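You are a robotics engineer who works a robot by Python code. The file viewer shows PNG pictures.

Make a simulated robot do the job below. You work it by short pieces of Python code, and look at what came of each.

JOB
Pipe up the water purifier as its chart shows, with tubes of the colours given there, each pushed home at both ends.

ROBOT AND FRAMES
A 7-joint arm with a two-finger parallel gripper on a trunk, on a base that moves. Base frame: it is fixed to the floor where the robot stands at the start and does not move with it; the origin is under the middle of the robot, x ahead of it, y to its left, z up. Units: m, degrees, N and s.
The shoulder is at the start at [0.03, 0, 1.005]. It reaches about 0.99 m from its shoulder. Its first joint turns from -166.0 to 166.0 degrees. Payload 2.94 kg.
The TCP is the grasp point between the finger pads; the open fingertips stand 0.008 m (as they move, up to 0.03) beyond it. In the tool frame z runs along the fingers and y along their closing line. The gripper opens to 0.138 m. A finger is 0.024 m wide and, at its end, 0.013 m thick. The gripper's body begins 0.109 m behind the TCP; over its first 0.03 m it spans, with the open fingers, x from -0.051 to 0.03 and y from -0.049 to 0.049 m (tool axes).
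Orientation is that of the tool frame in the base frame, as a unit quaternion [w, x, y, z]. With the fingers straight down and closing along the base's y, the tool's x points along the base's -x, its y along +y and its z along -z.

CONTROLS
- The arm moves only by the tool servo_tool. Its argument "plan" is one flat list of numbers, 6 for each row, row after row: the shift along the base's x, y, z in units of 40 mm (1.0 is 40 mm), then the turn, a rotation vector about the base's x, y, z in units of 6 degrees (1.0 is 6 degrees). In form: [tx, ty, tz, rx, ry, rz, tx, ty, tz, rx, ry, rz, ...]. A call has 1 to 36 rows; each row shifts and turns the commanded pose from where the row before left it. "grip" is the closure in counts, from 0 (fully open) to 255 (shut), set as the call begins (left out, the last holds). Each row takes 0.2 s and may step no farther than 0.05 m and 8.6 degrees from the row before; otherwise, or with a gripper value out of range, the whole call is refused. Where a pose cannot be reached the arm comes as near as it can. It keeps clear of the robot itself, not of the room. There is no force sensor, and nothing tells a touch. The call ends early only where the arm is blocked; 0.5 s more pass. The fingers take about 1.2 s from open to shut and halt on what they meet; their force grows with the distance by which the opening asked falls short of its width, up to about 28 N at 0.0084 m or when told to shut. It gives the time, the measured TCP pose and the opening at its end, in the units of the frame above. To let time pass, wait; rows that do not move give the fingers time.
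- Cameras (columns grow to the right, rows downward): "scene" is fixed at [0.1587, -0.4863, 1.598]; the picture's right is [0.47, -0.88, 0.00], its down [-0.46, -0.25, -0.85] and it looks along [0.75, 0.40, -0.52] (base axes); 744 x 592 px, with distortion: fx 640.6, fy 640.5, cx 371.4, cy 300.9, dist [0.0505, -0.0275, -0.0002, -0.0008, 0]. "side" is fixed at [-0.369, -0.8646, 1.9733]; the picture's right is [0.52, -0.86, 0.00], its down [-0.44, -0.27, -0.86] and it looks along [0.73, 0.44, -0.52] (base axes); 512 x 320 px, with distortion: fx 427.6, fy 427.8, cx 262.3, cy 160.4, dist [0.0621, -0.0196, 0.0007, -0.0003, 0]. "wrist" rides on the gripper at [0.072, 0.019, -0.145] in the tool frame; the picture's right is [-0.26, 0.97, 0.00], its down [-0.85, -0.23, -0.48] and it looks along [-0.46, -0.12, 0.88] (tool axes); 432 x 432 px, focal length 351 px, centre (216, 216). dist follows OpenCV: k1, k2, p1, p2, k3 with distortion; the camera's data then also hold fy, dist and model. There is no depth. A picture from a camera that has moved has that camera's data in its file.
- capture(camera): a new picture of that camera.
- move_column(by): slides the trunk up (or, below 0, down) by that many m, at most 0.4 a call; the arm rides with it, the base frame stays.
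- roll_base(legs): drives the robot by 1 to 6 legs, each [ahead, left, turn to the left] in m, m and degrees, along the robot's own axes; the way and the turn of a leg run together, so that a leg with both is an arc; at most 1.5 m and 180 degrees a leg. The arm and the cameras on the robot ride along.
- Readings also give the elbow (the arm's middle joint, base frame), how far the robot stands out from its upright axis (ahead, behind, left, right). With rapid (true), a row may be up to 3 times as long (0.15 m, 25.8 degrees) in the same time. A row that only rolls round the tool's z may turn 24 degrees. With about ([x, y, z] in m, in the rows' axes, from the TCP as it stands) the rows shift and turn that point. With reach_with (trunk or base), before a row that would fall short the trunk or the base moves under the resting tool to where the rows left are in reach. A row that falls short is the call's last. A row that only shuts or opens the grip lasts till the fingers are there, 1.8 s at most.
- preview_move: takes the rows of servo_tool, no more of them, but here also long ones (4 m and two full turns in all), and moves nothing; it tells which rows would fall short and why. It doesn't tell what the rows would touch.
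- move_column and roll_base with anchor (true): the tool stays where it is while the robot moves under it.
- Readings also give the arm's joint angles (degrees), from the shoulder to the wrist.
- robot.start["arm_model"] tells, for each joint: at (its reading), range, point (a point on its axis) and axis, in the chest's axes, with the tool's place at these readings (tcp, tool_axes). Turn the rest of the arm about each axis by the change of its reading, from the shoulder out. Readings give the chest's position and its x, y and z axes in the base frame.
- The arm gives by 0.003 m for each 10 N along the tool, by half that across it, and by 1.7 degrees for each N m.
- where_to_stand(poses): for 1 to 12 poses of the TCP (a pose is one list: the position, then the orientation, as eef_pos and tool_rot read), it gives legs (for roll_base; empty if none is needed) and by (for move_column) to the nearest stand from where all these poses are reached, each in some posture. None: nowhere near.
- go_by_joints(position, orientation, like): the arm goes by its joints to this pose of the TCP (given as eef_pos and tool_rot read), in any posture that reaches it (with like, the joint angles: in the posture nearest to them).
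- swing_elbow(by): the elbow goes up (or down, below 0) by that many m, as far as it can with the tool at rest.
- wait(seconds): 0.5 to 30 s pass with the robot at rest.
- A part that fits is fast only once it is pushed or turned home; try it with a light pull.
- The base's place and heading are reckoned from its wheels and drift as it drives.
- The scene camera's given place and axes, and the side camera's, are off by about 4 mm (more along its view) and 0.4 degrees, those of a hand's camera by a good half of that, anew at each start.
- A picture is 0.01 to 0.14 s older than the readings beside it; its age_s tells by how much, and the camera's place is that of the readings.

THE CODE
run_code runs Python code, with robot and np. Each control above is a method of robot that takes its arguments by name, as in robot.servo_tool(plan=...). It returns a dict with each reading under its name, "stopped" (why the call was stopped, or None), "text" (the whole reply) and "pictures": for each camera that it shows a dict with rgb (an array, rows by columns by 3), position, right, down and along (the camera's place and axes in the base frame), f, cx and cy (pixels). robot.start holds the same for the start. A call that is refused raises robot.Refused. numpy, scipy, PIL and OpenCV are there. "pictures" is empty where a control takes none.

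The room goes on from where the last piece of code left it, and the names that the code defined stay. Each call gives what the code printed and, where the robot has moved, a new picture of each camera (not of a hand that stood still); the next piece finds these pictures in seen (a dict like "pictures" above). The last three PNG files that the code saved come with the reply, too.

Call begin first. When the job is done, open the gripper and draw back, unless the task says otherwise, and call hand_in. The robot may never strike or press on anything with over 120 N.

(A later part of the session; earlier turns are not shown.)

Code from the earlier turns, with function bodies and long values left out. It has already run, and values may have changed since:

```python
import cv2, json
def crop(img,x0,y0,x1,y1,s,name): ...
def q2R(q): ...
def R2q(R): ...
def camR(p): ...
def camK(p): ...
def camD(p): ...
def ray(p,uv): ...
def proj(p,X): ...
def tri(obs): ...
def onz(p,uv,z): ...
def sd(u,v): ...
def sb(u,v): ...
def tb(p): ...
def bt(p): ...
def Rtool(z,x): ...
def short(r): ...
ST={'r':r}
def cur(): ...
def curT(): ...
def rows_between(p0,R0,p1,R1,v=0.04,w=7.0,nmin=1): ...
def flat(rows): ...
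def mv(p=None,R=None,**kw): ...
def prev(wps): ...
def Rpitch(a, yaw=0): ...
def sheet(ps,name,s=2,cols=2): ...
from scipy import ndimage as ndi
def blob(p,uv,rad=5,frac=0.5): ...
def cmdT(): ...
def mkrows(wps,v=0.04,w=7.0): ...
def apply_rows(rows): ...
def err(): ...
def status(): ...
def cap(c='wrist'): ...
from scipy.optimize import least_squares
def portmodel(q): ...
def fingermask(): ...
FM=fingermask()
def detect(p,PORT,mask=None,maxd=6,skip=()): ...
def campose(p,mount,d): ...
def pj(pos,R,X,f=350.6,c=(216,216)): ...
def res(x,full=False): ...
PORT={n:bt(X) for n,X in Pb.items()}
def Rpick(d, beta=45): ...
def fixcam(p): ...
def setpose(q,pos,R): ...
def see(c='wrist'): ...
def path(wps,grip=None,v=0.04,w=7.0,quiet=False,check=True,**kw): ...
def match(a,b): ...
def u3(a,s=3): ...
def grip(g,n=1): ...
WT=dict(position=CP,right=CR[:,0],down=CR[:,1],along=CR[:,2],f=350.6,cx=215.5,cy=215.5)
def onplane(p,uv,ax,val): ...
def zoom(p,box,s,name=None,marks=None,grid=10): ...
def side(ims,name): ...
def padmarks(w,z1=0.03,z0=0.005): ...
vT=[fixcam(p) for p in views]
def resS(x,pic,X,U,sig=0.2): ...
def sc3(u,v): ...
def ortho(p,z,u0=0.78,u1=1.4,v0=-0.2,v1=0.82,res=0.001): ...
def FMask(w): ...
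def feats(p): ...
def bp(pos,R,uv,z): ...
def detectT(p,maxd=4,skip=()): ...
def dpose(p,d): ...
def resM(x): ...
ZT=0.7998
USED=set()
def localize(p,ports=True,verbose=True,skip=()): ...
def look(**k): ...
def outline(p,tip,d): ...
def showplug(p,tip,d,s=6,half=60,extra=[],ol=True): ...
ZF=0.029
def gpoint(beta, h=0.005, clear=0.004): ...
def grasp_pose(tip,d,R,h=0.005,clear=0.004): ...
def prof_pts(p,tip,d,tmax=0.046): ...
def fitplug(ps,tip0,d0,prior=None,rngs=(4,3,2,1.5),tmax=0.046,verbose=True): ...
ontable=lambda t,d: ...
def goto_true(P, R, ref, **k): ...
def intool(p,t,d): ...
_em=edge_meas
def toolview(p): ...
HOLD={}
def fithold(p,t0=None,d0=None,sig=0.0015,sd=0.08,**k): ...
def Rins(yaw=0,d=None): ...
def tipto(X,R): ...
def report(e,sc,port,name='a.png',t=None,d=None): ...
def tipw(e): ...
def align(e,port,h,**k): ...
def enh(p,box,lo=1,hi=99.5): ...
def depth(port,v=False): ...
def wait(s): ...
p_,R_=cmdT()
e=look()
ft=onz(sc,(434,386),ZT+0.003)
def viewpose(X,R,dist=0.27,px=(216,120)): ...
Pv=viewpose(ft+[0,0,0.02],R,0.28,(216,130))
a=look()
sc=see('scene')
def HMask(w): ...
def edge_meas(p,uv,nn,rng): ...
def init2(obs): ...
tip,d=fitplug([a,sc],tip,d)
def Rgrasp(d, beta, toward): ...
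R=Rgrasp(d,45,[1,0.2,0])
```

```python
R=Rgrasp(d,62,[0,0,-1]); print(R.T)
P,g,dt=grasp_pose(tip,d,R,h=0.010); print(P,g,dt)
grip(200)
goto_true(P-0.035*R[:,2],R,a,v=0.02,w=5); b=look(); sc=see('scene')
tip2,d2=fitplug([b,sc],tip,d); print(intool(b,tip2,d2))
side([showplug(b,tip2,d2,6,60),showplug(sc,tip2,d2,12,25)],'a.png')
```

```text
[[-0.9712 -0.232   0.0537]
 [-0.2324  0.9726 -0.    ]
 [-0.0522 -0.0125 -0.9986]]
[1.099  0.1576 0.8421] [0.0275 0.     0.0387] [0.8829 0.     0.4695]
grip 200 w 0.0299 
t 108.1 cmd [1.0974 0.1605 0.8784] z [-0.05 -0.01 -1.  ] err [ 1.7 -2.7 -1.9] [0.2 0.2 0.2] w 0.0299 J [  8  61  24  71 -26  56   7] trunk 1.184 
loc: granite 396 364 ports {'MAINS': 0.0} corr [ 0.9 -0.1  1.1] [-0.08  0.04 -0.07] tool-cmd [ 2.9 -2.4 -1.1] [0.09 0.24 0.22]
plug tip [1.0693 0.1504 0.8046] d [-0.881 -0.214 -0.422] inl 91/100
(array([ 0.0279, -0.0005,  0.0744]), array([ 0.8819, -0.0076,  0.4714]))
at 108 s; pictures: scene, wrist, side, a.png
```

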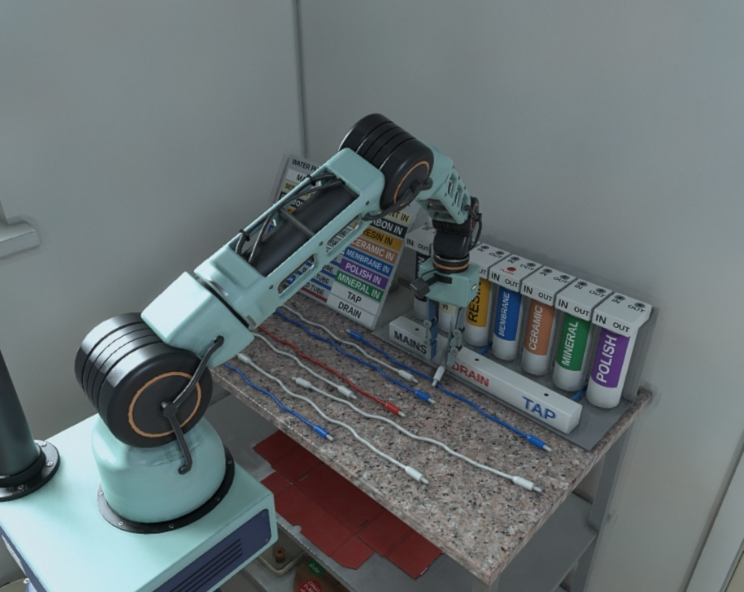

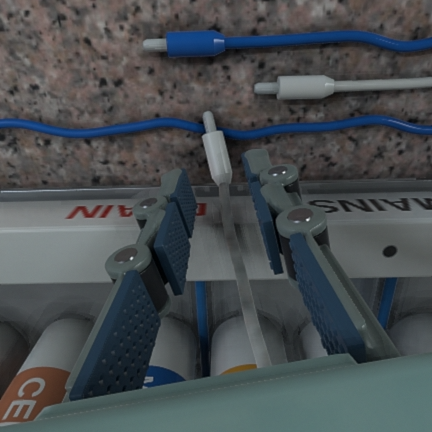

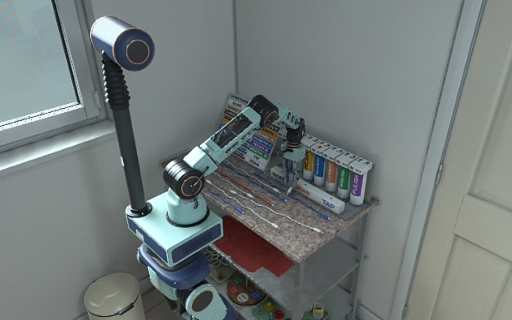

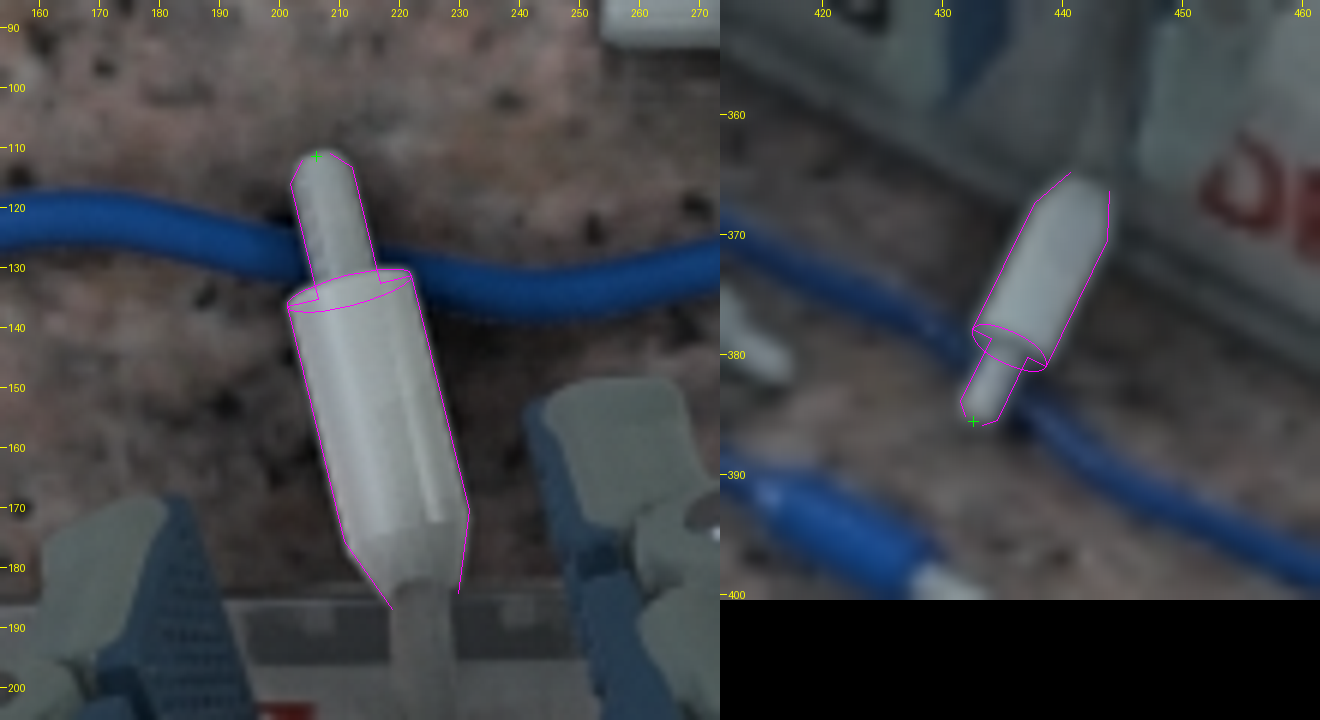

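```python
tip,d=tip2,d2
grip(214)
R=Rgrasp(d,62,[0,0,-1]); P,g,dt=grasp_pose(tip,d,R,h=0.010,clear=0.003); P=P-R@[0,-0.0006,0]
goto_true(P,R,b,v=0.008); c=look(); t3,d3=fitplug([c],tip,d,lambda t,dd:[(t[2]-tip[2])/0.0005,(dd[2]-d[2])/0.02]); print(intool(c,t3,d3))
grip(255); c2=look(); sc=see('scene'); t4,d4=fitplug([c2],t3,d3,lambda t,dd:[(t[2]-t3[2])/0.0005,(dd[2]-d3[2])/0.02]); print(intool(c2,t4,d4))
side([showplug(c,t3,d3,5),showplug(c2,t4,d4,5),showplug(sc,t4,d4,10,25)],'a.png')
```

```text
grip 214 w 0.0218 
t 110.2 cmd [1.094  0.1602 0.8424] z [-0.05 -0.01 -1.  ] err [ 1.2 -1.4 -0.9] [-0.3  0.1  0.4] w 0.0218 J [  7  63  22  72 -27  52   8] trunk 1.184 
loc: granite 280 243 ports {'MAINS': 0.1} corr [ 1.3 -0.6 -0. ] [-0.04  0.13 -0.06] tool-cmd [ 2.  -1.8 -0.9] [-0.24  0.14  0.28]
plug tip [1.0694 0.1504 0.8042] d [-0.88  -0.218 -0.421] inl 48/50
(array([ 0.0258, -0.0013,  0.0386]), array([0.8836, 0.0001, 0.4683]))
grip 255 w 0.0137 
loc: granite 290 250 ports {'MAINS': 0.1} corr [ 1.3 -0.6  0.1] [-0.05  0.1  -0.05] tool-cmd [ 1.9 -2.1 -0.6] [-0.25  0.11  0.29]
plug tip [1.0692 0.1508 0.8042] d [-0.88  -0.217 -0.423] inl 32/50
(array([ 0.0257, -0.0005,  0.039 ]), array([0.8831, 0.0011, 0.4692]))
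at 111 s; pictures: scene, wrist, side, a.png
```

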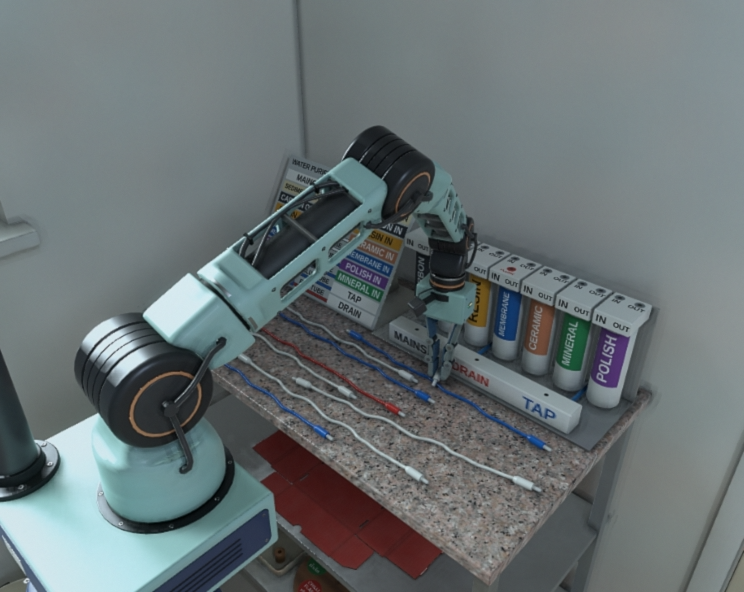

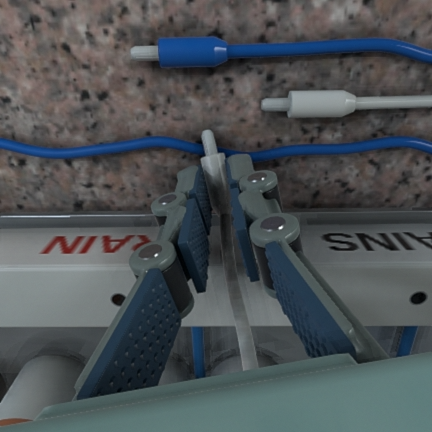

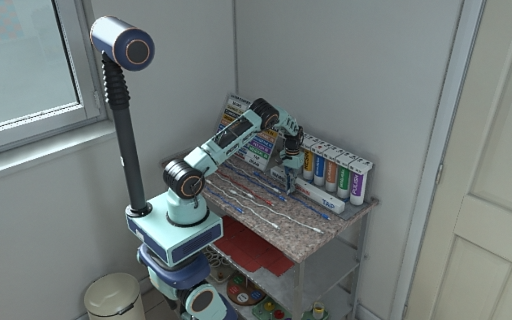

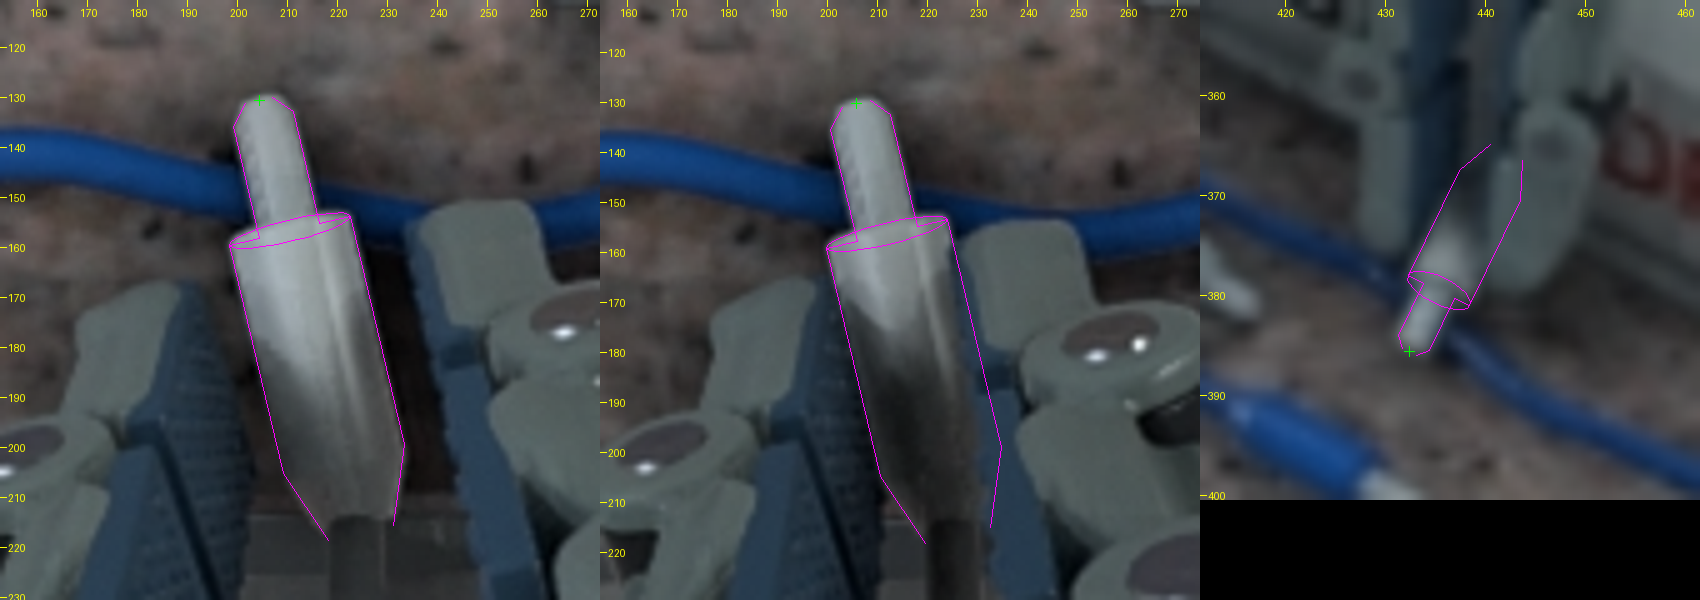

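```python
HOLD['t'],HOLD['d']=intool(c2,t4,d4)
p_,R_=cmdT(); R=Rins(0)
path([(p_+[-0.012,0,0.02],None,0.01),(p_+[-0.05,0,0.06],None,0.02),(tipto([1.06,0.16,0.96],R),R,0.02)],w=5)
sc1=see('scene')
path([(tipto([1.12,0.19,1.05],R),R,0.02)])
e=look(); sc=see('scene')
side([zoom(sc1,(340,130,560,400),3,grid=20),zoom(sc,(340,130,560,400),3,grid=20)],'a.png')
```

```text
t 115.4 cmd [1.0376 0.1605 1.001 ] z [ 0.88 -0.   -0.47] err [ 1.3 -3.6 -1.4] [-0.3 -0.1  0.1] w 0.0137 J [-49  41 -40 140   2 -52  28] trunk 1.184 
t 117.9 cmd [1.0976 0.1905 1.091 ] z [ 0.88 -0.   -0.47] err [ 2.5 -2.6 -3.1] [-0.2 -0.1  0. ] w 0.0137 J [-54  30 -46 128   1 -30  23] trunk 1.183 
loc: granite 0 0 ports {'C_out': 0.7, 'S_in': 0.2, 'S_out': 1.6, 'R_in': 0.0, 'R_out': 0.5, 'M_in': 0.4, 'M_out': 0.2, 'Ce_in': 1.0, 'Ce_out': 0.1, 'Mi_in': 0.6, 'FL': 0.9} corr [ 0.3 -0.3 -0.2] [ 0.13 -0.01  0.04] tool-cmd [ 2.3 -2.5 -2.6] [-0.18 -0.    0.09]
at 118 s; pictures: scene, wrist, side, a.png
```

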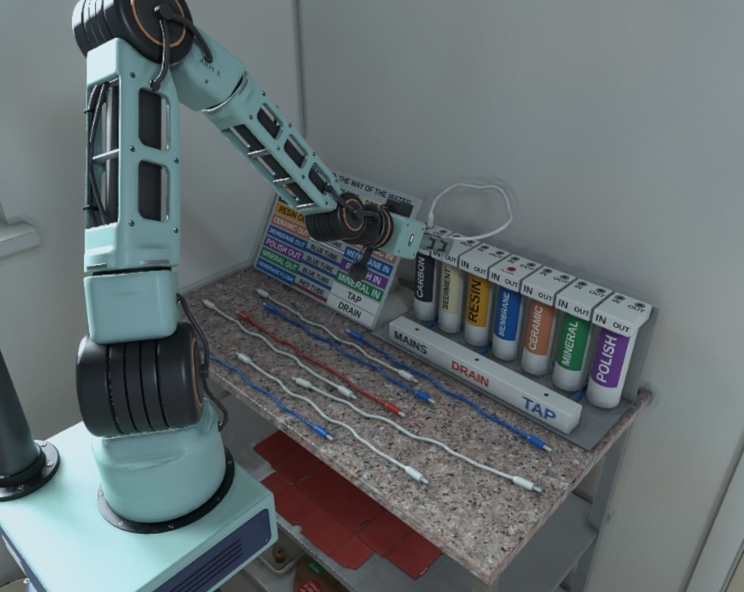

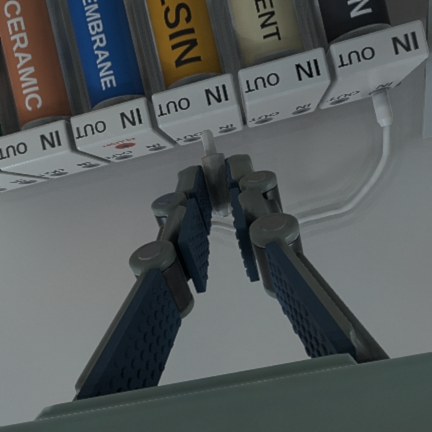

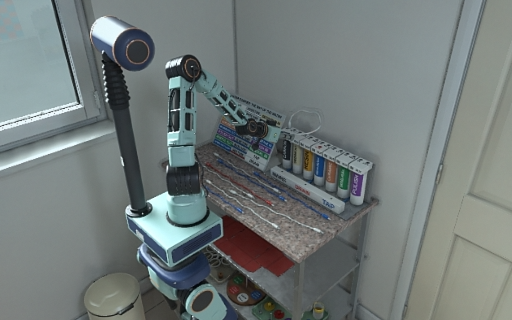

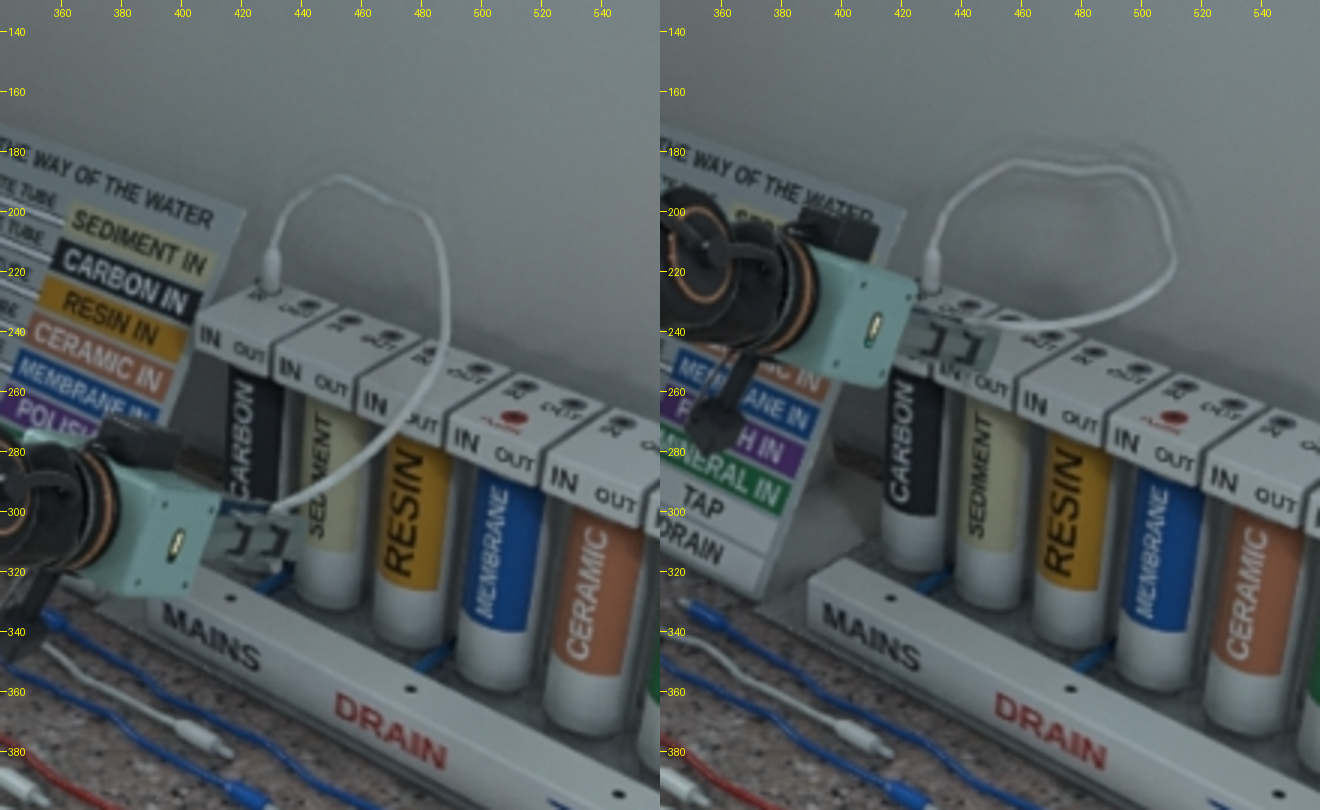

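```python
PT=PORT['S_out']; R=Rins(0)
path([(tipto(PT+[-0.05,0,0.03],R)-e['off'],R,0.02),(tipto(PT+[0,0,0.014],R)-e['off'],R,0.015)])
e=look(); sc=see('scene'); fithold(e); report(e,sc,'S_out')
zoom(sc,(340,130,560,300),4,'b.png',grid=20)
```

```text
t 120.5 cmd [1.245  0.2312 1.0725] z [ 0.88 -0.   -0.47] err [ 2.5 -1.6 -4.2] [-0.2 -0.1  0. ] w 0.0137 J [-40  47 -35  97   0 -17  28] trunk 1.183 
loc: granite 0 0 ports {'C_out': 0.1, 'S_in': 0.5, 'S_out': 0.2, 'R_in': 0.5, 'R_out': 0.7, 'M_in': 0.0} corr [-0.7 -0.4  0.3] [-0.02 -0.01 -0.01] tool-cmd [ 1.5 -2.9 -3.7] [-0.32 -0.03 -0.  ]
plug tip [ 0.0254 -0.0011  0.0405] d [ 0.884 -0.013  0.468] inl 26/50
tip-port mm [-0.8 -0.7 12.9] d [ 0.    -0.006 -1.   ]
at 121 s; pictures: scene, wrist, side, a.png, b.png
```

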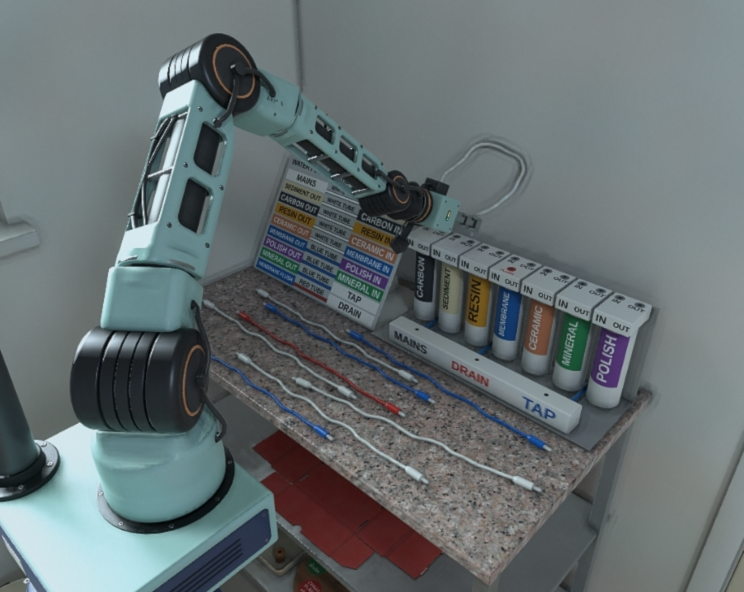

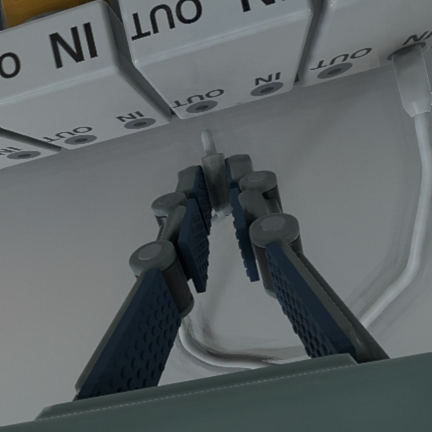

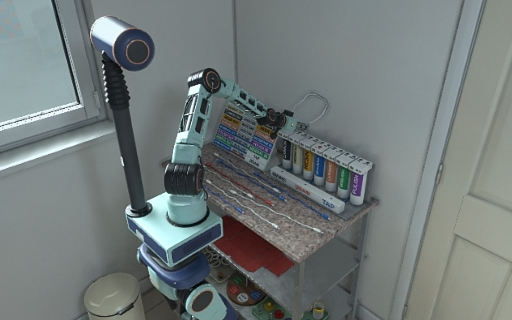

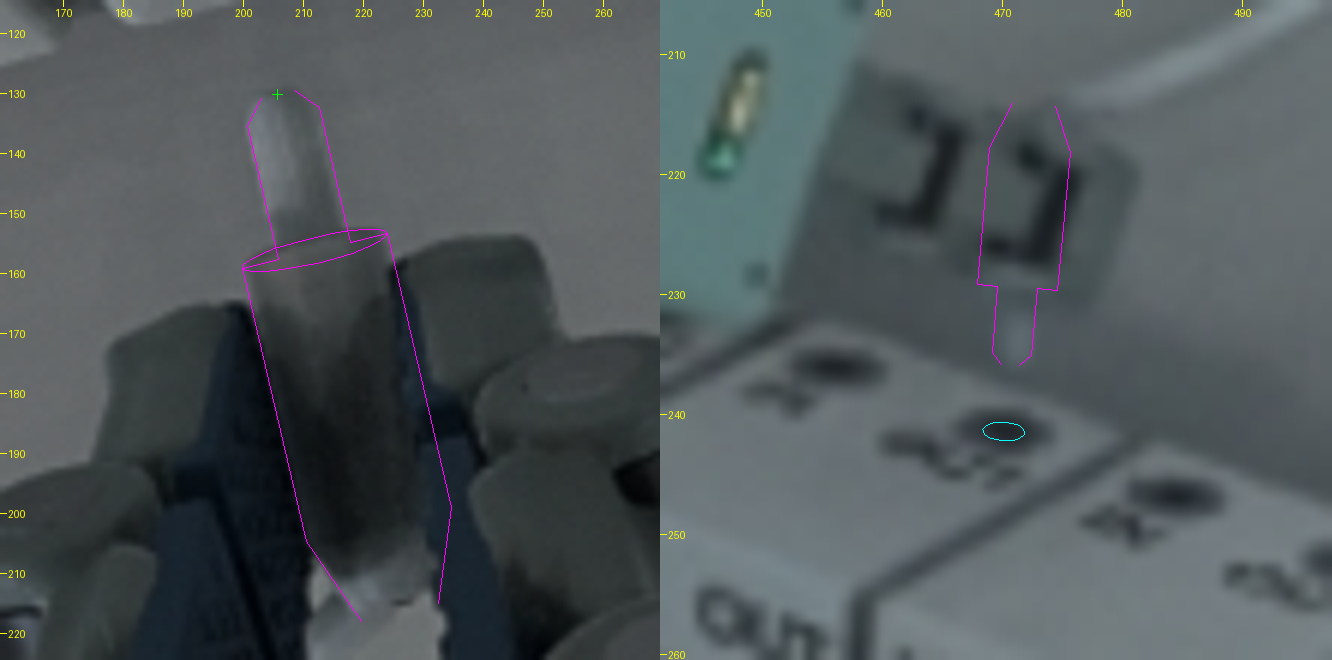

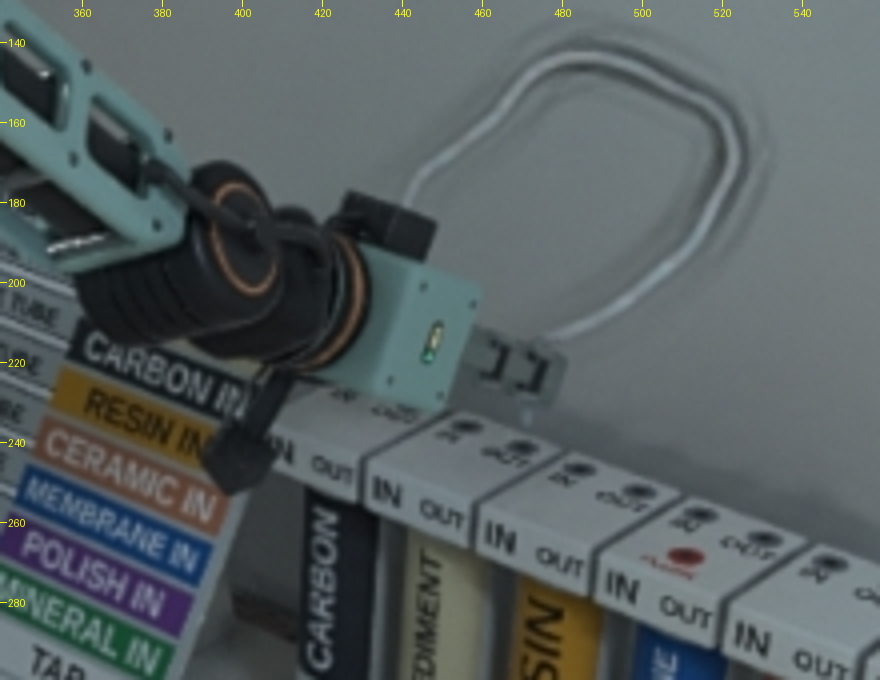

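```python
def port_tmpl(p,n,uv0,rh=0.0034,rr=0.0083,search=3):
    X=PORT[n]; g=p['rgb'].astype(float).mean(2); c=proj(p,X)
    J=np.stack([(proj(p,X+0.001*np.eye(3)[k])-proj(p,X-0.001*np.eye(3)[k]))/0.002 for k in(0,1)],1); Ji=np.linalg.inv(J)
    bar=n in('MAINS','DRAIN','TAP'); ro=0.008 if bar else 0.0098
    hw=int(np.abs(J).sum(1).max()*ro)+4; ss=4
    gy,gx=(np.mgrid[-hw*ss:hw*ss+1,-hw*ss:hw*ss+1])/ss
    rad=np.linalg.norm(np.stack([gx,gy],-1)@Ji.T,axis=-1)
    t1=ndi.gaussian_filter((rad<rh).astype(float),0.7*ss); t2=ndi.gaussian_filter((rad<rr).astype(float),0.7*ss)
    sel=ndi.binary_dilation(rad<ro,iterations=2)[::2,::2]; ox,oy=gx[::2,::2][sel],gy[::2,::2][sel]
    A=np.stack([np.ones(sel.sum()),t1[::2,::2][sel]]+([] if bar else [t2[::2,::2][sel]])+[ox/hw,oy/hw],1); Ap=np.linalg.pinv(A)
    if 'gs' not in p: p['gs']=ndi.spline_filter(g,3)
    def rs(x):
        v=ndi.map_coordinates(p['gs'],[x[1]+oy,x[0]+ox],order=3,prefilter=False,mode='nearest'); co=Ap@v; return (v-A@co)/max(v.std(),1e-3),co
    best=min(((rs(uv0+[a,b])[0]**2).mean()+(10 if rs(uv0+[a,b])[1][1]>0 else 0),a,b) for a in range(-search,search+1) for b in range(-search,search+1))
    so=least_squares(lambda x:rs(x)[0],uv0+np.array(best[1:],float),diff_step=1e-4); r_,co=rs(so.x)
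    return so.x,np.sqrt((r_**2).mean()),co
def detectT(p,maxd=4,skip=()):
    out={}; mask=FMask(p['w']); p['q']={}
    for n,X in PORT.items():
        if n in skip or (X-p['position'])@p['along']<0.05 or p['position'][2]<X[2]+0.015: continue
        uv=proj(p,X); dist=np.linalg.norm(X-p['position']); m=351*0.009/dist*0.8
        if not(m<uv[0]<431-m and m*.6<uv[1]<431-m) or mask[int(uv[1]),int(uv[0])]: continue
        b,q,co=port_tmpl(p,n,uv,search=min(maxd,4)); p['q'][n]=round(q,2)
        if q<0.35 and co[1]<0 and np.linalg.norm(b-uv)<maxd+2: out[n]=b
    return out
for rh,rr in [(0.0034,0.0083),(0.0032,0.0083),(0.0036,0.0083),(0.0034,0.0078),(0.0034,0.0088)]:
    print(rh,rr,[round(port_tmpl(vT[3],n,proj(vT[3],PORT[n]),rh,rr)[1],3) for n in ('C_in','S_in','R_in','FL')])
e=localize(e); print(e['q']); report(e,sc,'S_out')
```

```text
0.0034 0.0083 [np.float64(0.223), np.float64(0.229), np.float64(0.219), np.float64(0.26)]
0.0032 0.0083 [np.float64(0.225), np.float64(0.231), np.float64(0.218), np.float64(0.254)]
0.0036 0.0083 [np.float64(0.227), np.float64(0.236), np.float64(0.225), np.float64(0.266)]
0.0034 0.0078 [np.float64(0.381), np.float64(0.367), np.float64(0.358), np.float64(0.434)]
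0.0034 0.0088 [np.float64(0.17), np.float64(0.179), np.float64(0.176), np.float64(0.209)]
loc: granite 0 0 ports {'C_out': 0.0, 'S_in': 0.1, 'S_out': 0.0, 'R_in': 0.1, 'R_out': 0.1, 'M_in': 0.0} corr [ 0.6  0.1 -0. ] [ 0.08 -0.01 -0.02] tool-cmd [ 2.1 -2.9 -3.7] [-0.25 -0.03 -0.02]
{'C_out': np.float64(0.28), 'S_in': np.float64(0.31), 'S_out': np.float64(0.31), 'R_in': np.float64(0.3), 'R_out': np.float64(0.28), 'M_in': np.float64(0.3)}
tip-port mm [-0.2 -0.5 12.9] d [ 0.001 -0.004 -1.   ]
at 121 s; pictures: a.png
```

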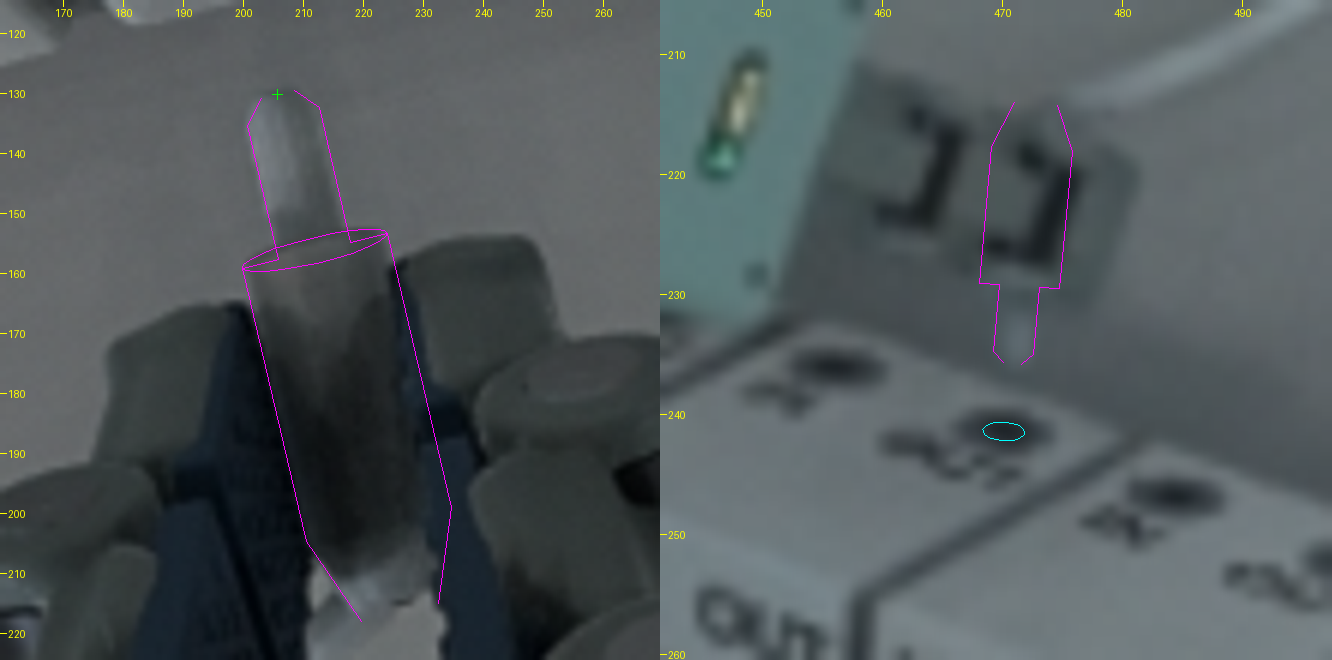

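```python
port_tmpl.__defaults__=(0.0034,0.0087,3)
def insert(port,e,Fmax=32):
    cz=HOLD['d'][2]**2; comp=(0.3*cz+0.15*(1-cz)+0.015)*1e-3
    def obs():
        e=look(skip=[port],verbose=False); return e,tipw(e)-PORT[port]
    align(e,port,0.003,v=0.005,quiet=True); e,r_=obs(); print('hover',(r_*1000).round(1),'ports',len(e.get('ports',{})))
    if np.abs(r_[:2]).max()>0.0004:
        align(e,port,0.002,v=0.003,quiet=True); e,r_=obs(); print('hover',(r_*1000).round(1))
    base=e['off'][2]; basec=r_[2]-cmdT()[0][2]
    mv(cmdT()[0]+[-r_[0],-r_[1],-0.0035-r_[2]],None,v=0.002,quiet=True)
    last=None; ok=False
    for k in range(22):
        e,r_=obs(); defl=r_[2]-(cmdT()[0][2]+basec); F=defl/comp
        print('  depth %.1f lat %s F~%.0f'%(-r_[2]*1000,(r_[:2]*1000).round(1),F),end=';')
        if r_[2]>-0.0022 and F>9:
            print('MISS'); mv(cmdT()[0]+[0,0,defl+0.006],None,v=0.003); return e,False
        if -r_[2]>0.0132 and last is not None and abs(r_[2]-last)<0.00025 and F>Fmax-7: ok=True; break
        if -r_[2]>0.0175: print('too deep: slip?'); break
        last=r_[2]; step=min(0.003,(Fmax-F)*comp)
        if step>0.0004: mv(cmdT()[0]+[0,0,-step],None,v=0.002,quiet=True)
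        if F>Fmax*0.6: wait(0.7)
    d0=r_[2]; ehome=e; print()
    mv(cmdT()[0]+[0,0,defl+(8*comp if ok else 0)],None,v=0.002,quiet=True)
    if ok:
        wait(0.5); e,r_=obs(); defl=r_[2]-(cmdT()[0][2]+basec); print('pull test: depth %.1f -> %.1f, F~%.0f'%(-d0*1000,-r_[2]*1000,defl/comp))
        mv(cmdT()[0]+[0,0,defl],None,v=0.002,quiet=True)
    bx=(180,125,250,235)
    side([zoom(enh(x,bx),bx,6,marks=outline(toolview(x),HOLD['t'],HOLD['d'])) for x in (ehome,)]+[zoom(enh(e,bx),bx,6)],'a.png')
    return e,ok
e,ok=insert('S_out',e); print(ok)
```

```text
hover [-0.7  0.1  3.6] ports 5
hover [ 0.3 -0.7  2.5]
  depth 3.1 lat [0.2 0.1] F~2;  depth 4.3 lat [0.3 0.1] F~11;  depth 7.6 lat [0.4 0.1] F~10;  depth 8.2 lat [0.3 0.1] F~22;  depth 9.0 lat [0.4 0.1] F~28;  depth 9.2 lat [0.5 0.1] F~31;  depth 9.2 lat [0.5 0.1] F~31;  depth 9.2 lat [0.5 0.1] F~31;  depth 9.2 lat [0.5 0.1] F~31;  depth 9.2 lat [0.5 0.1] F~31;  depth 9.2 lat [0.5 0.1] F~31;  depth 9.2 lat [0.5 0.1] F~31;  depth 9.2 lat [0.5 0.1] F~31;  depth 9.2 lat [0.5 0.1] F~31;  depth 9.2 lat [0.5 0.1] F~31;  depth 9.2 lat [0.5 0.1] F~31;  depth 9.2 lat [0.5 0.1] F~31;  depth 9.2 lat [0.5 0.1] F~31;  depth 9.2 lat [0.4 0.1] F~31;  depth 9.2 lat [0.4 0.1] F~31;  depth 9.2 lat [0.4 0.1] F~31;  depth 9.2 lat [0.4 0.1] F~31;
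False
at 140 s; pictures: scene, wrist, side, a.png
```

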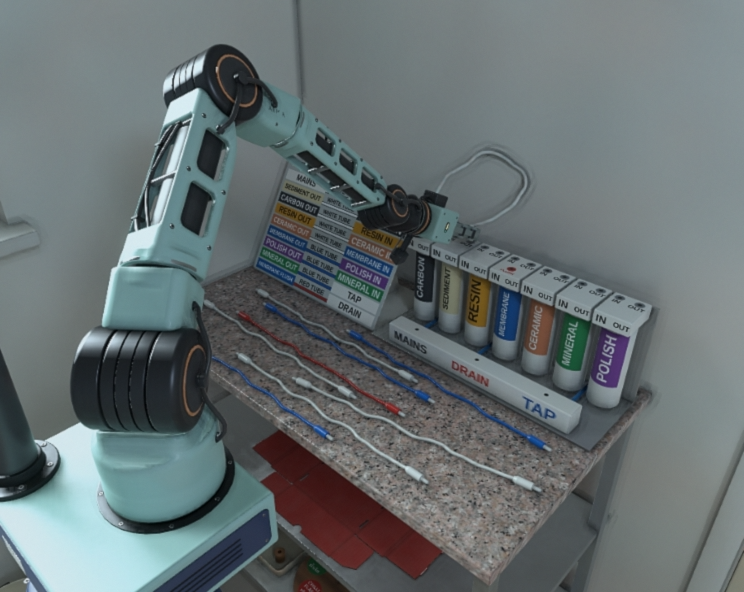

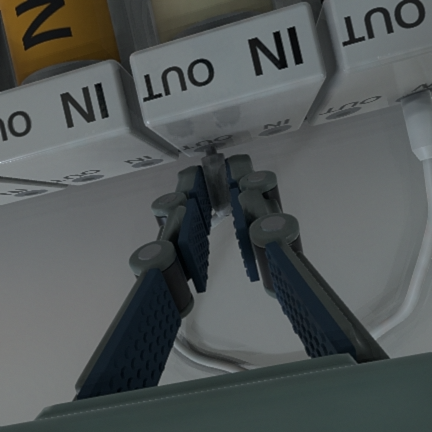

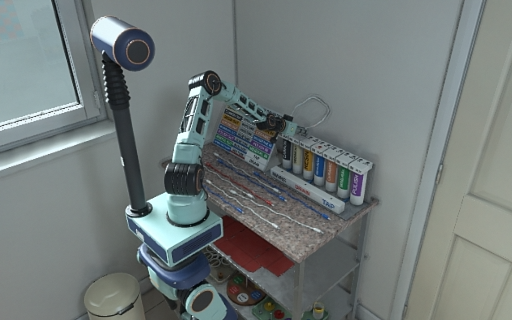

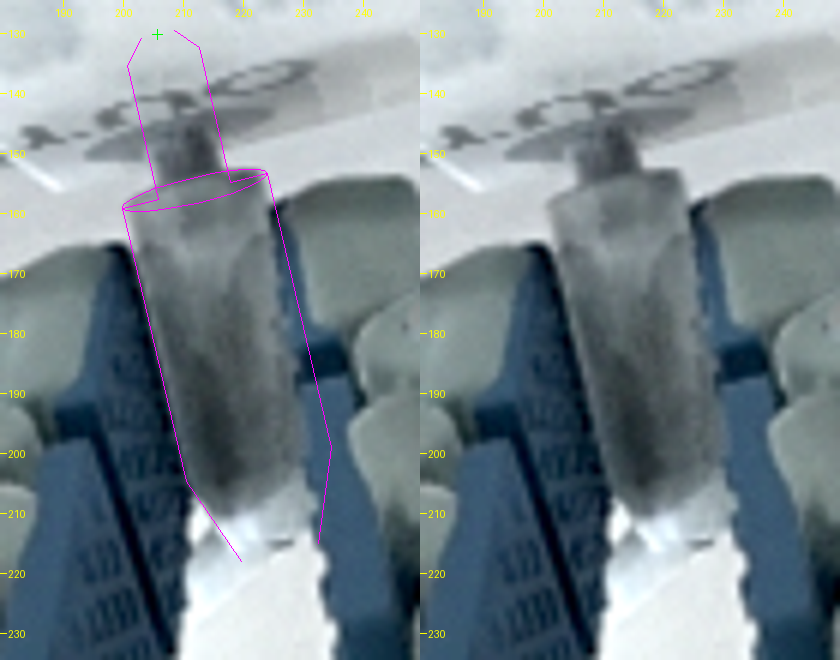

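```python
def compl():
    cz=HOLD['d'][2]**2; return (0.3*cz+0.15*(1-cz)+0.015)*1e-3
def push(port,basec=None,Fmax=45,n=20):
    comp=compl()
    def obs():
        e=look(skip=[port],verbose=False); return e,tipw(e)-PORT[port]
    if basec is None: e,r_=obs(); basec=r_[2]-cmdT()[0][2]
    last=None; ok=False; stall=0
    for k in range(n):
        e,r_=obs(); defl=r_[2]-(cmdT()[0][2]+basec); F=defl/comp
        print(' %.1f(%.1f,%.1f) F%.0f'%(-r_[2]*1000,r_[0]*1000,r_[1]*1000,F),end=';')
        if r_[2]>-0.0022 and F>10:
            print('MISS'); mv(cmdT()[0]+[0,0,defl+0.006],None,v=0.003); return e,False
        still=last is not None and abs(r_[2]-last)<0.00025
        if -r_[2]>0.0132 and still and F>34: ok=True; break
        if -r_[2]>0.0175: print('too deep: slip?'); break
        stall=stall+1 if (still and F>Fmax-4) else 0
        if stall>=2: print('stall'); break
        last=r_[2]; step=min(0.003 if F<25 else 0.0015,(Fmax-F)*comp)
        if step>0.0003: mv(cmdT()[0]+[0,0,-step],None,v=0.002,quiet=True)
        if F>20: wait(0.7)
    d0=r_[2]; ehome=e; print()
    mv(cmdT()[0]+[0,0,defl+(8*comp if ok else 0)],None,v=0.002,quiet=True)
    if ok:
        wait(0.5); e,r_=obs(); defl=r_[2]-(cmdT()[0][2]+basec); print('pull test: depth %.1f -> %.1f, F~%.0f'%(-d0*1000,-r_[2]*1000,defl/comp))
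        mv(cmdT()[0]+[0,0,defl],None,v=0.002,quiet=True)
    else: e,r_=obs()
    bx=(180,125,250,235)
    side([zoom(enh(x,bx),bx,6,marks=outline(toolview(x),HOLD['t'],HOLD['d'])) for x in (ehome,)]+[zoom(enh(e,bx),bx,6)],'a.png')
    return e,ok
e,ok=push('S_out'); print(ok)
```

```text
9.2(0.3,0.2) F-0; 9.2(0.2,0.2) F15; 9.2(0.4,0.2) F30; 9.6(0.3,0.2) F36; 10.1(0.1,0.2) F41; 13.6(0.5,0.1) F27; 14.1(0.6,0.2) F32; 14.1(0.5,0.2) F40;
pull test: depth 14.1 -> 14.1, F~-8
True
at 149 s; pictures: scene, wrist, side, a.png
```

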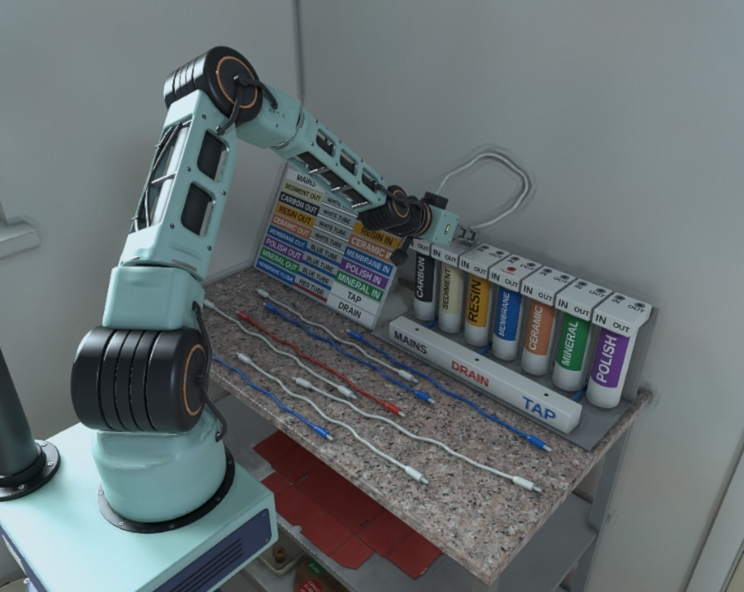

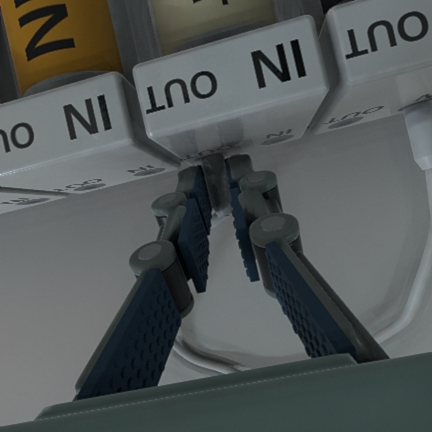

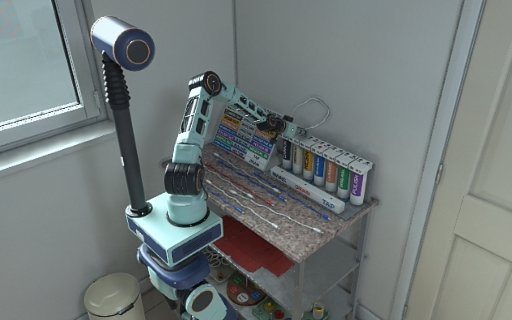

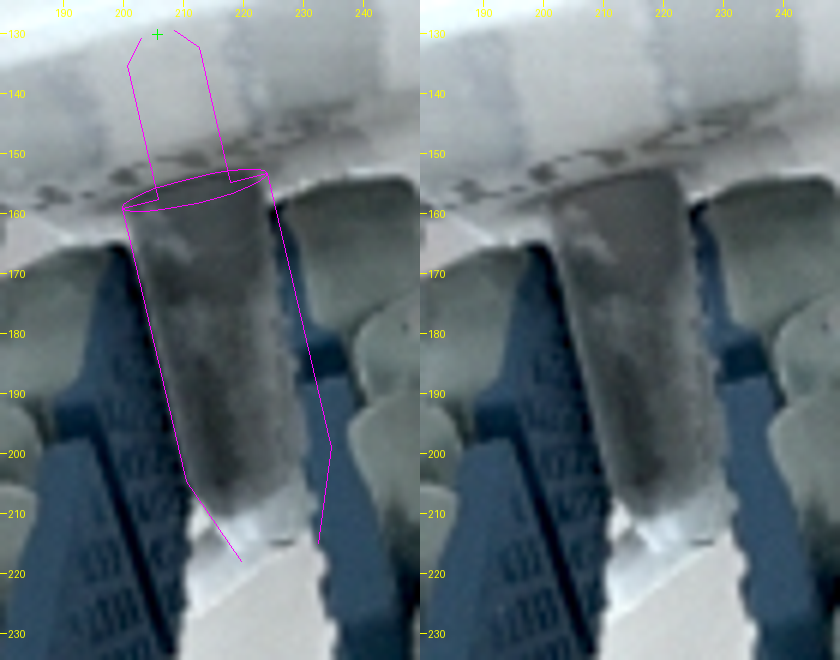

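```python
def release(port,back=0.12,up=0.04):
    grip(216); USED.add(port); p_,R_=cmdT(); u=R_[:,2].copy(); u[2]=0; u/=np.linalg.norm(u)
    path([(p_-0.03*u+[0,0,0.006],None,0.01),(p_-back*u+[0,0,up],None,0.025)])
def insert(port,e):
    def obs():
        e=look(skip=[port],verbose=False); return e,tipw(e)-PORT[port]
    align(e,port,0.003,v=0.005,quiet=True); e,r_=obs(); print('hover',(r_*1000).round(1),'ports',len(e.get('ports',{})))
    if np.abs(r_[:2]).max()>0.0008:
        align(e,port,0.002,v=0.003,quiet=True); e,r_=obs(); print('hover',(r_*1000).round(1))
    basec=r_[2]-cmdT()[0][2]
    mv(cmdT()[0]+[-r_[0],-r_[1],-0.0035-r_[2]],None,v=0.002,quiet=True)
    return push(port,basec,Fmax=48)
release('S_out')
sc=see('scene'); zoom(sc,(380,130,560,300),4,'b.png',grid=20)
tip=np.array([0.8978,0.3652,ZT+0.0065]); d=np.array([-0.169,0.986,0]); R=Rpick(d,40); P,g,dt=grasp_pose(tip,d,R)
path([([1.02,0.25,1.05],Rpitch(20,0)),([0.95,0.27,1.0],Rpitch(0,-80)),(P+[0,0,0.04],R)])
a=look(); tip,d=fitplug([a],tip,d,ontable); side([showplug(a,tip,d,6,70)],'a.png'); print(ST['r']['elbow'])
```

```text
grip 216 w 0.0213 
t 151.9 cmd [1.1256 0.2324 1.0844] z [ 0.88 -0.   -0.47] err [ 0.1 -2.7 -2.9] [-0.  -0.2 -0.1] w 0.0213 J [-56  35 -45 122   6 -26  23] trunk 1.183 
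t 157.7 cmd [0.9059 0.3178 0.8691] z [-0.13  0.76 -0.64] err [ 3.2 -1.6 -3. ] [-0.  -0.4  0.1] w 0.0213 J [ -4  54  -3 110  71  56  19] trunk 1.183 
loc: granite 299 281 ports {} corr [ 1.4 -1.3  0.3] [0.07 0.01 0.02] tool-cmd [ 4.3 -2.9 -2.5] [ 0.06 -0.32  0.1 ]
plug tip [0.8979 0.3651 0.8064] d [-0.168  0.986  0.001] inl 47/50
[0.8172, -0.0916, 1.3691]
at 158 s; pictures: scene, wrist, side, b.png, a.png
```

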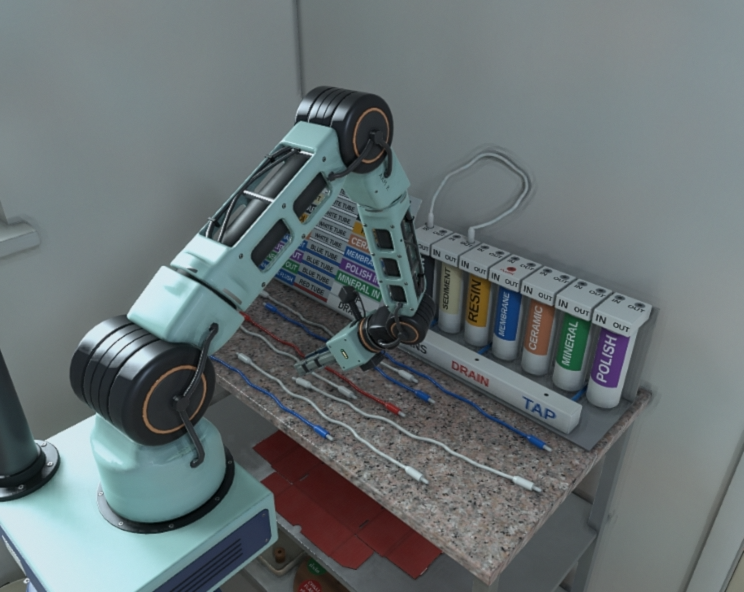

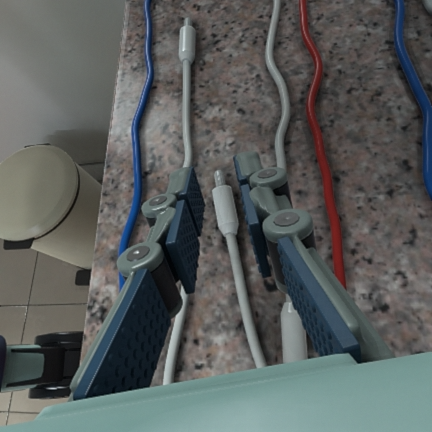

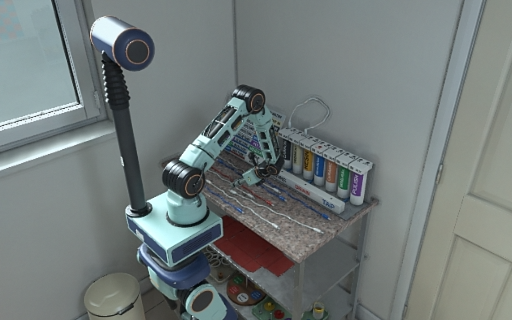

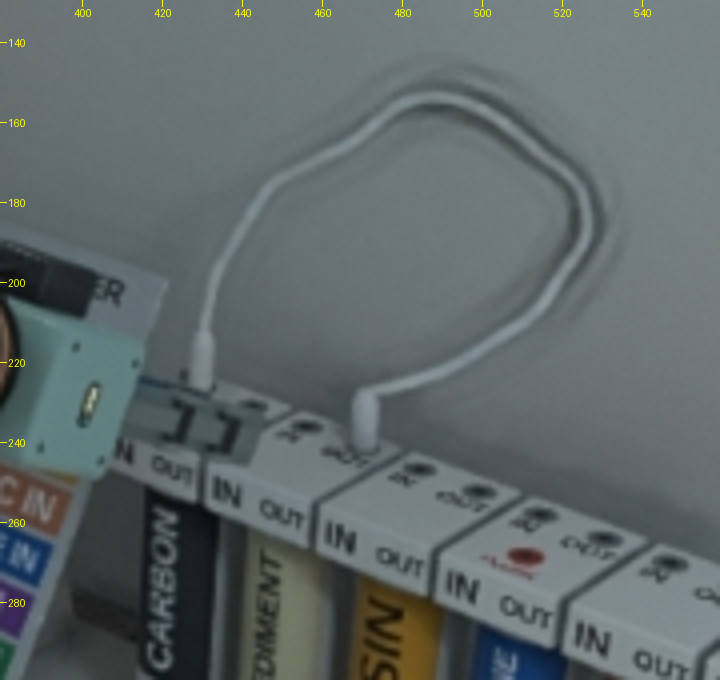

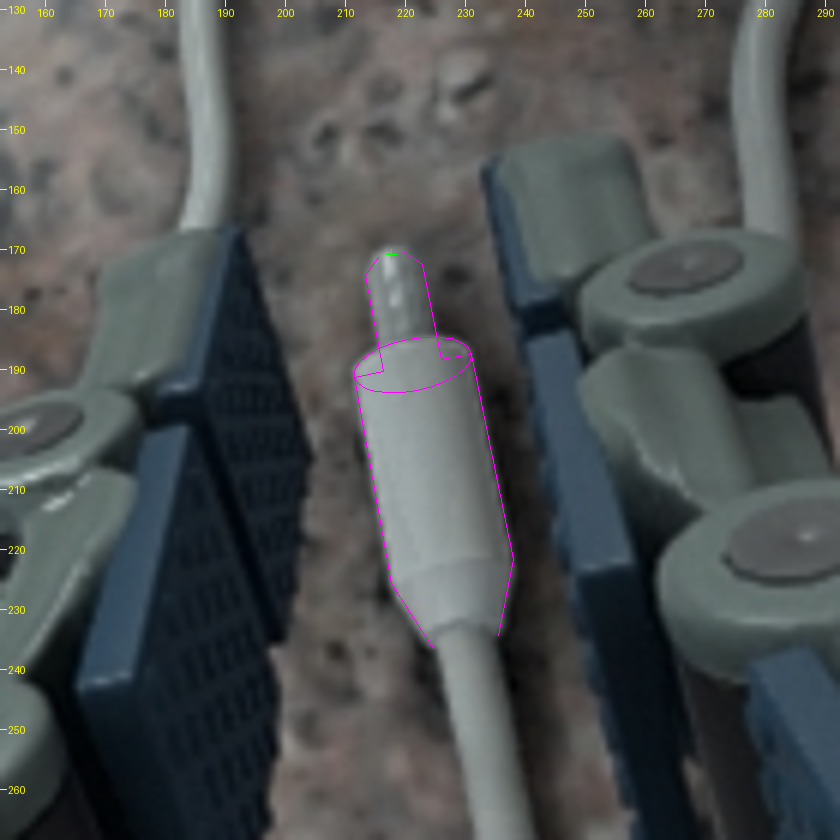

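```python
def grab_table(a,tip,d,beta=40):
    tip=np.array(tip);d=np.array(d); tip[2]=ZT+0.0065; d[2]=0; d/=np.linalg.norm(d)
    R=Rpick(d,beta); P,g,dt=grasp_pose(tip,d,R,h=0.0059,clear=0.0035); P=P-R@[0,-0.0006,0]
    goto_true(P+[0,0,0.012],R,a,v=0.015,quiet=True); b=look(verbose=False); tip,d=fitplug([b],tip,d,ontable); tip[2]=ZT+0.0065; d[2]=0; d/=np.linalg.norm(d)
    R=Rpick(d,beta); P,g,dt=grasp_pose(tip,d,R,h=0.0059,clear=0.0035); P=P-R@[0,-0.0006,0]
    goto_true(P,R,b,v=0.006,quiet=True); c=look(); t3,d3=fitplug([c],tip,d,ontable)
    print(intool(c,t3,d3),'corner mm',round(((c['TP']+c['TR']@[-0.012,0,ZF])[2]-ZT)*1000,1))
    w=grip(255); c2=look(verbose=False); t4,d4=fitplug([c2],t3,d3,ontable); HOLD['t'],HOLD['d']=intool(c2,t4,d4); print(HOLD['t'],HOLD['d'])
    assert 0.012<w<0.015
    return c,c2,t3,d3
def showhold(e,s=5): return showplug(toolview(e),HOLD['t'],HOLD['d'],s,55)
c,c2,t3,d3=grab_table(a,tip,d)
p_,R_=cmdT(); R=Rins(0)
path([(p_+[0,0,0.02],None,0.01),(p_+[0.03,-0.03,0.15],None,0.025)]); e1=see()
path([(tipto([1.06,0.27,1.03],R),R)],v=0.025,w=5); e=look(); sc=see('scene')
side([showhold(c2),showhold(e1),showhold(e)],'a.png')
```

```text
plug tip [0.898  0.365  0.8066] d [-0.163  0.987  0.007] inl 34/50
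loc: granite 215 197 ports {} corr [ 1.9 -1.1 -0.3] [ 0.1   0.03 -0.08] tool-cmd [ 2.9 -3.7 -3.2] [-0.08 -0.04  0.37]
plug tip [0.898  0.3651 0.8065] d [-0.164  0.986  0.006] inl 34/50
(array([0.0141, 0.0005, 0.0505]), array([ 0.6484, -0.0007,  0.7613])) corner mm 0.6
grip 255 w 0.0135 
plug tip [0.8975 0.3647 0.8066] d [-0.162  0.987  0.007] inl 27/50
[ 0.0139 -0.0006  0.05  ] [0.6486 0.0013 0.7611]
t 162.2 cmd [0.9325 0.2916 0.9815] z [-0.12  0.76 -0.64] err [ 0.6 -2.9 -2.8] [-0.2 -0.   0.4] w 0.0135 J [ -3  40  -6 109  61  64  34] trunk 1.183 
t 167.6 cmd [1.0381 0.2707 1.077 ] z [ 0.65 -0.   -0.76] err [ 1.5 -3.2 -2.2] [-0.4  0.   0.1] w 0.0135 J [-64  23 -45 120 -13   6  39] trunk 1.183 
loc: granite 11 11 ports {'M_out': 0.1, 'Mi_in': 0.0, 'FL': 0.3, 'MAINS': 0.0, 'DRAIN': 0.0} corr [0.3 0.1 0.2] [-0.   -0.03  0.02] tool-cmd [ 1.5 -2.9 -2.7] [-0.44  0.01  0.08]
at 168 s; pictures: scene, wrist, side, a.png
```

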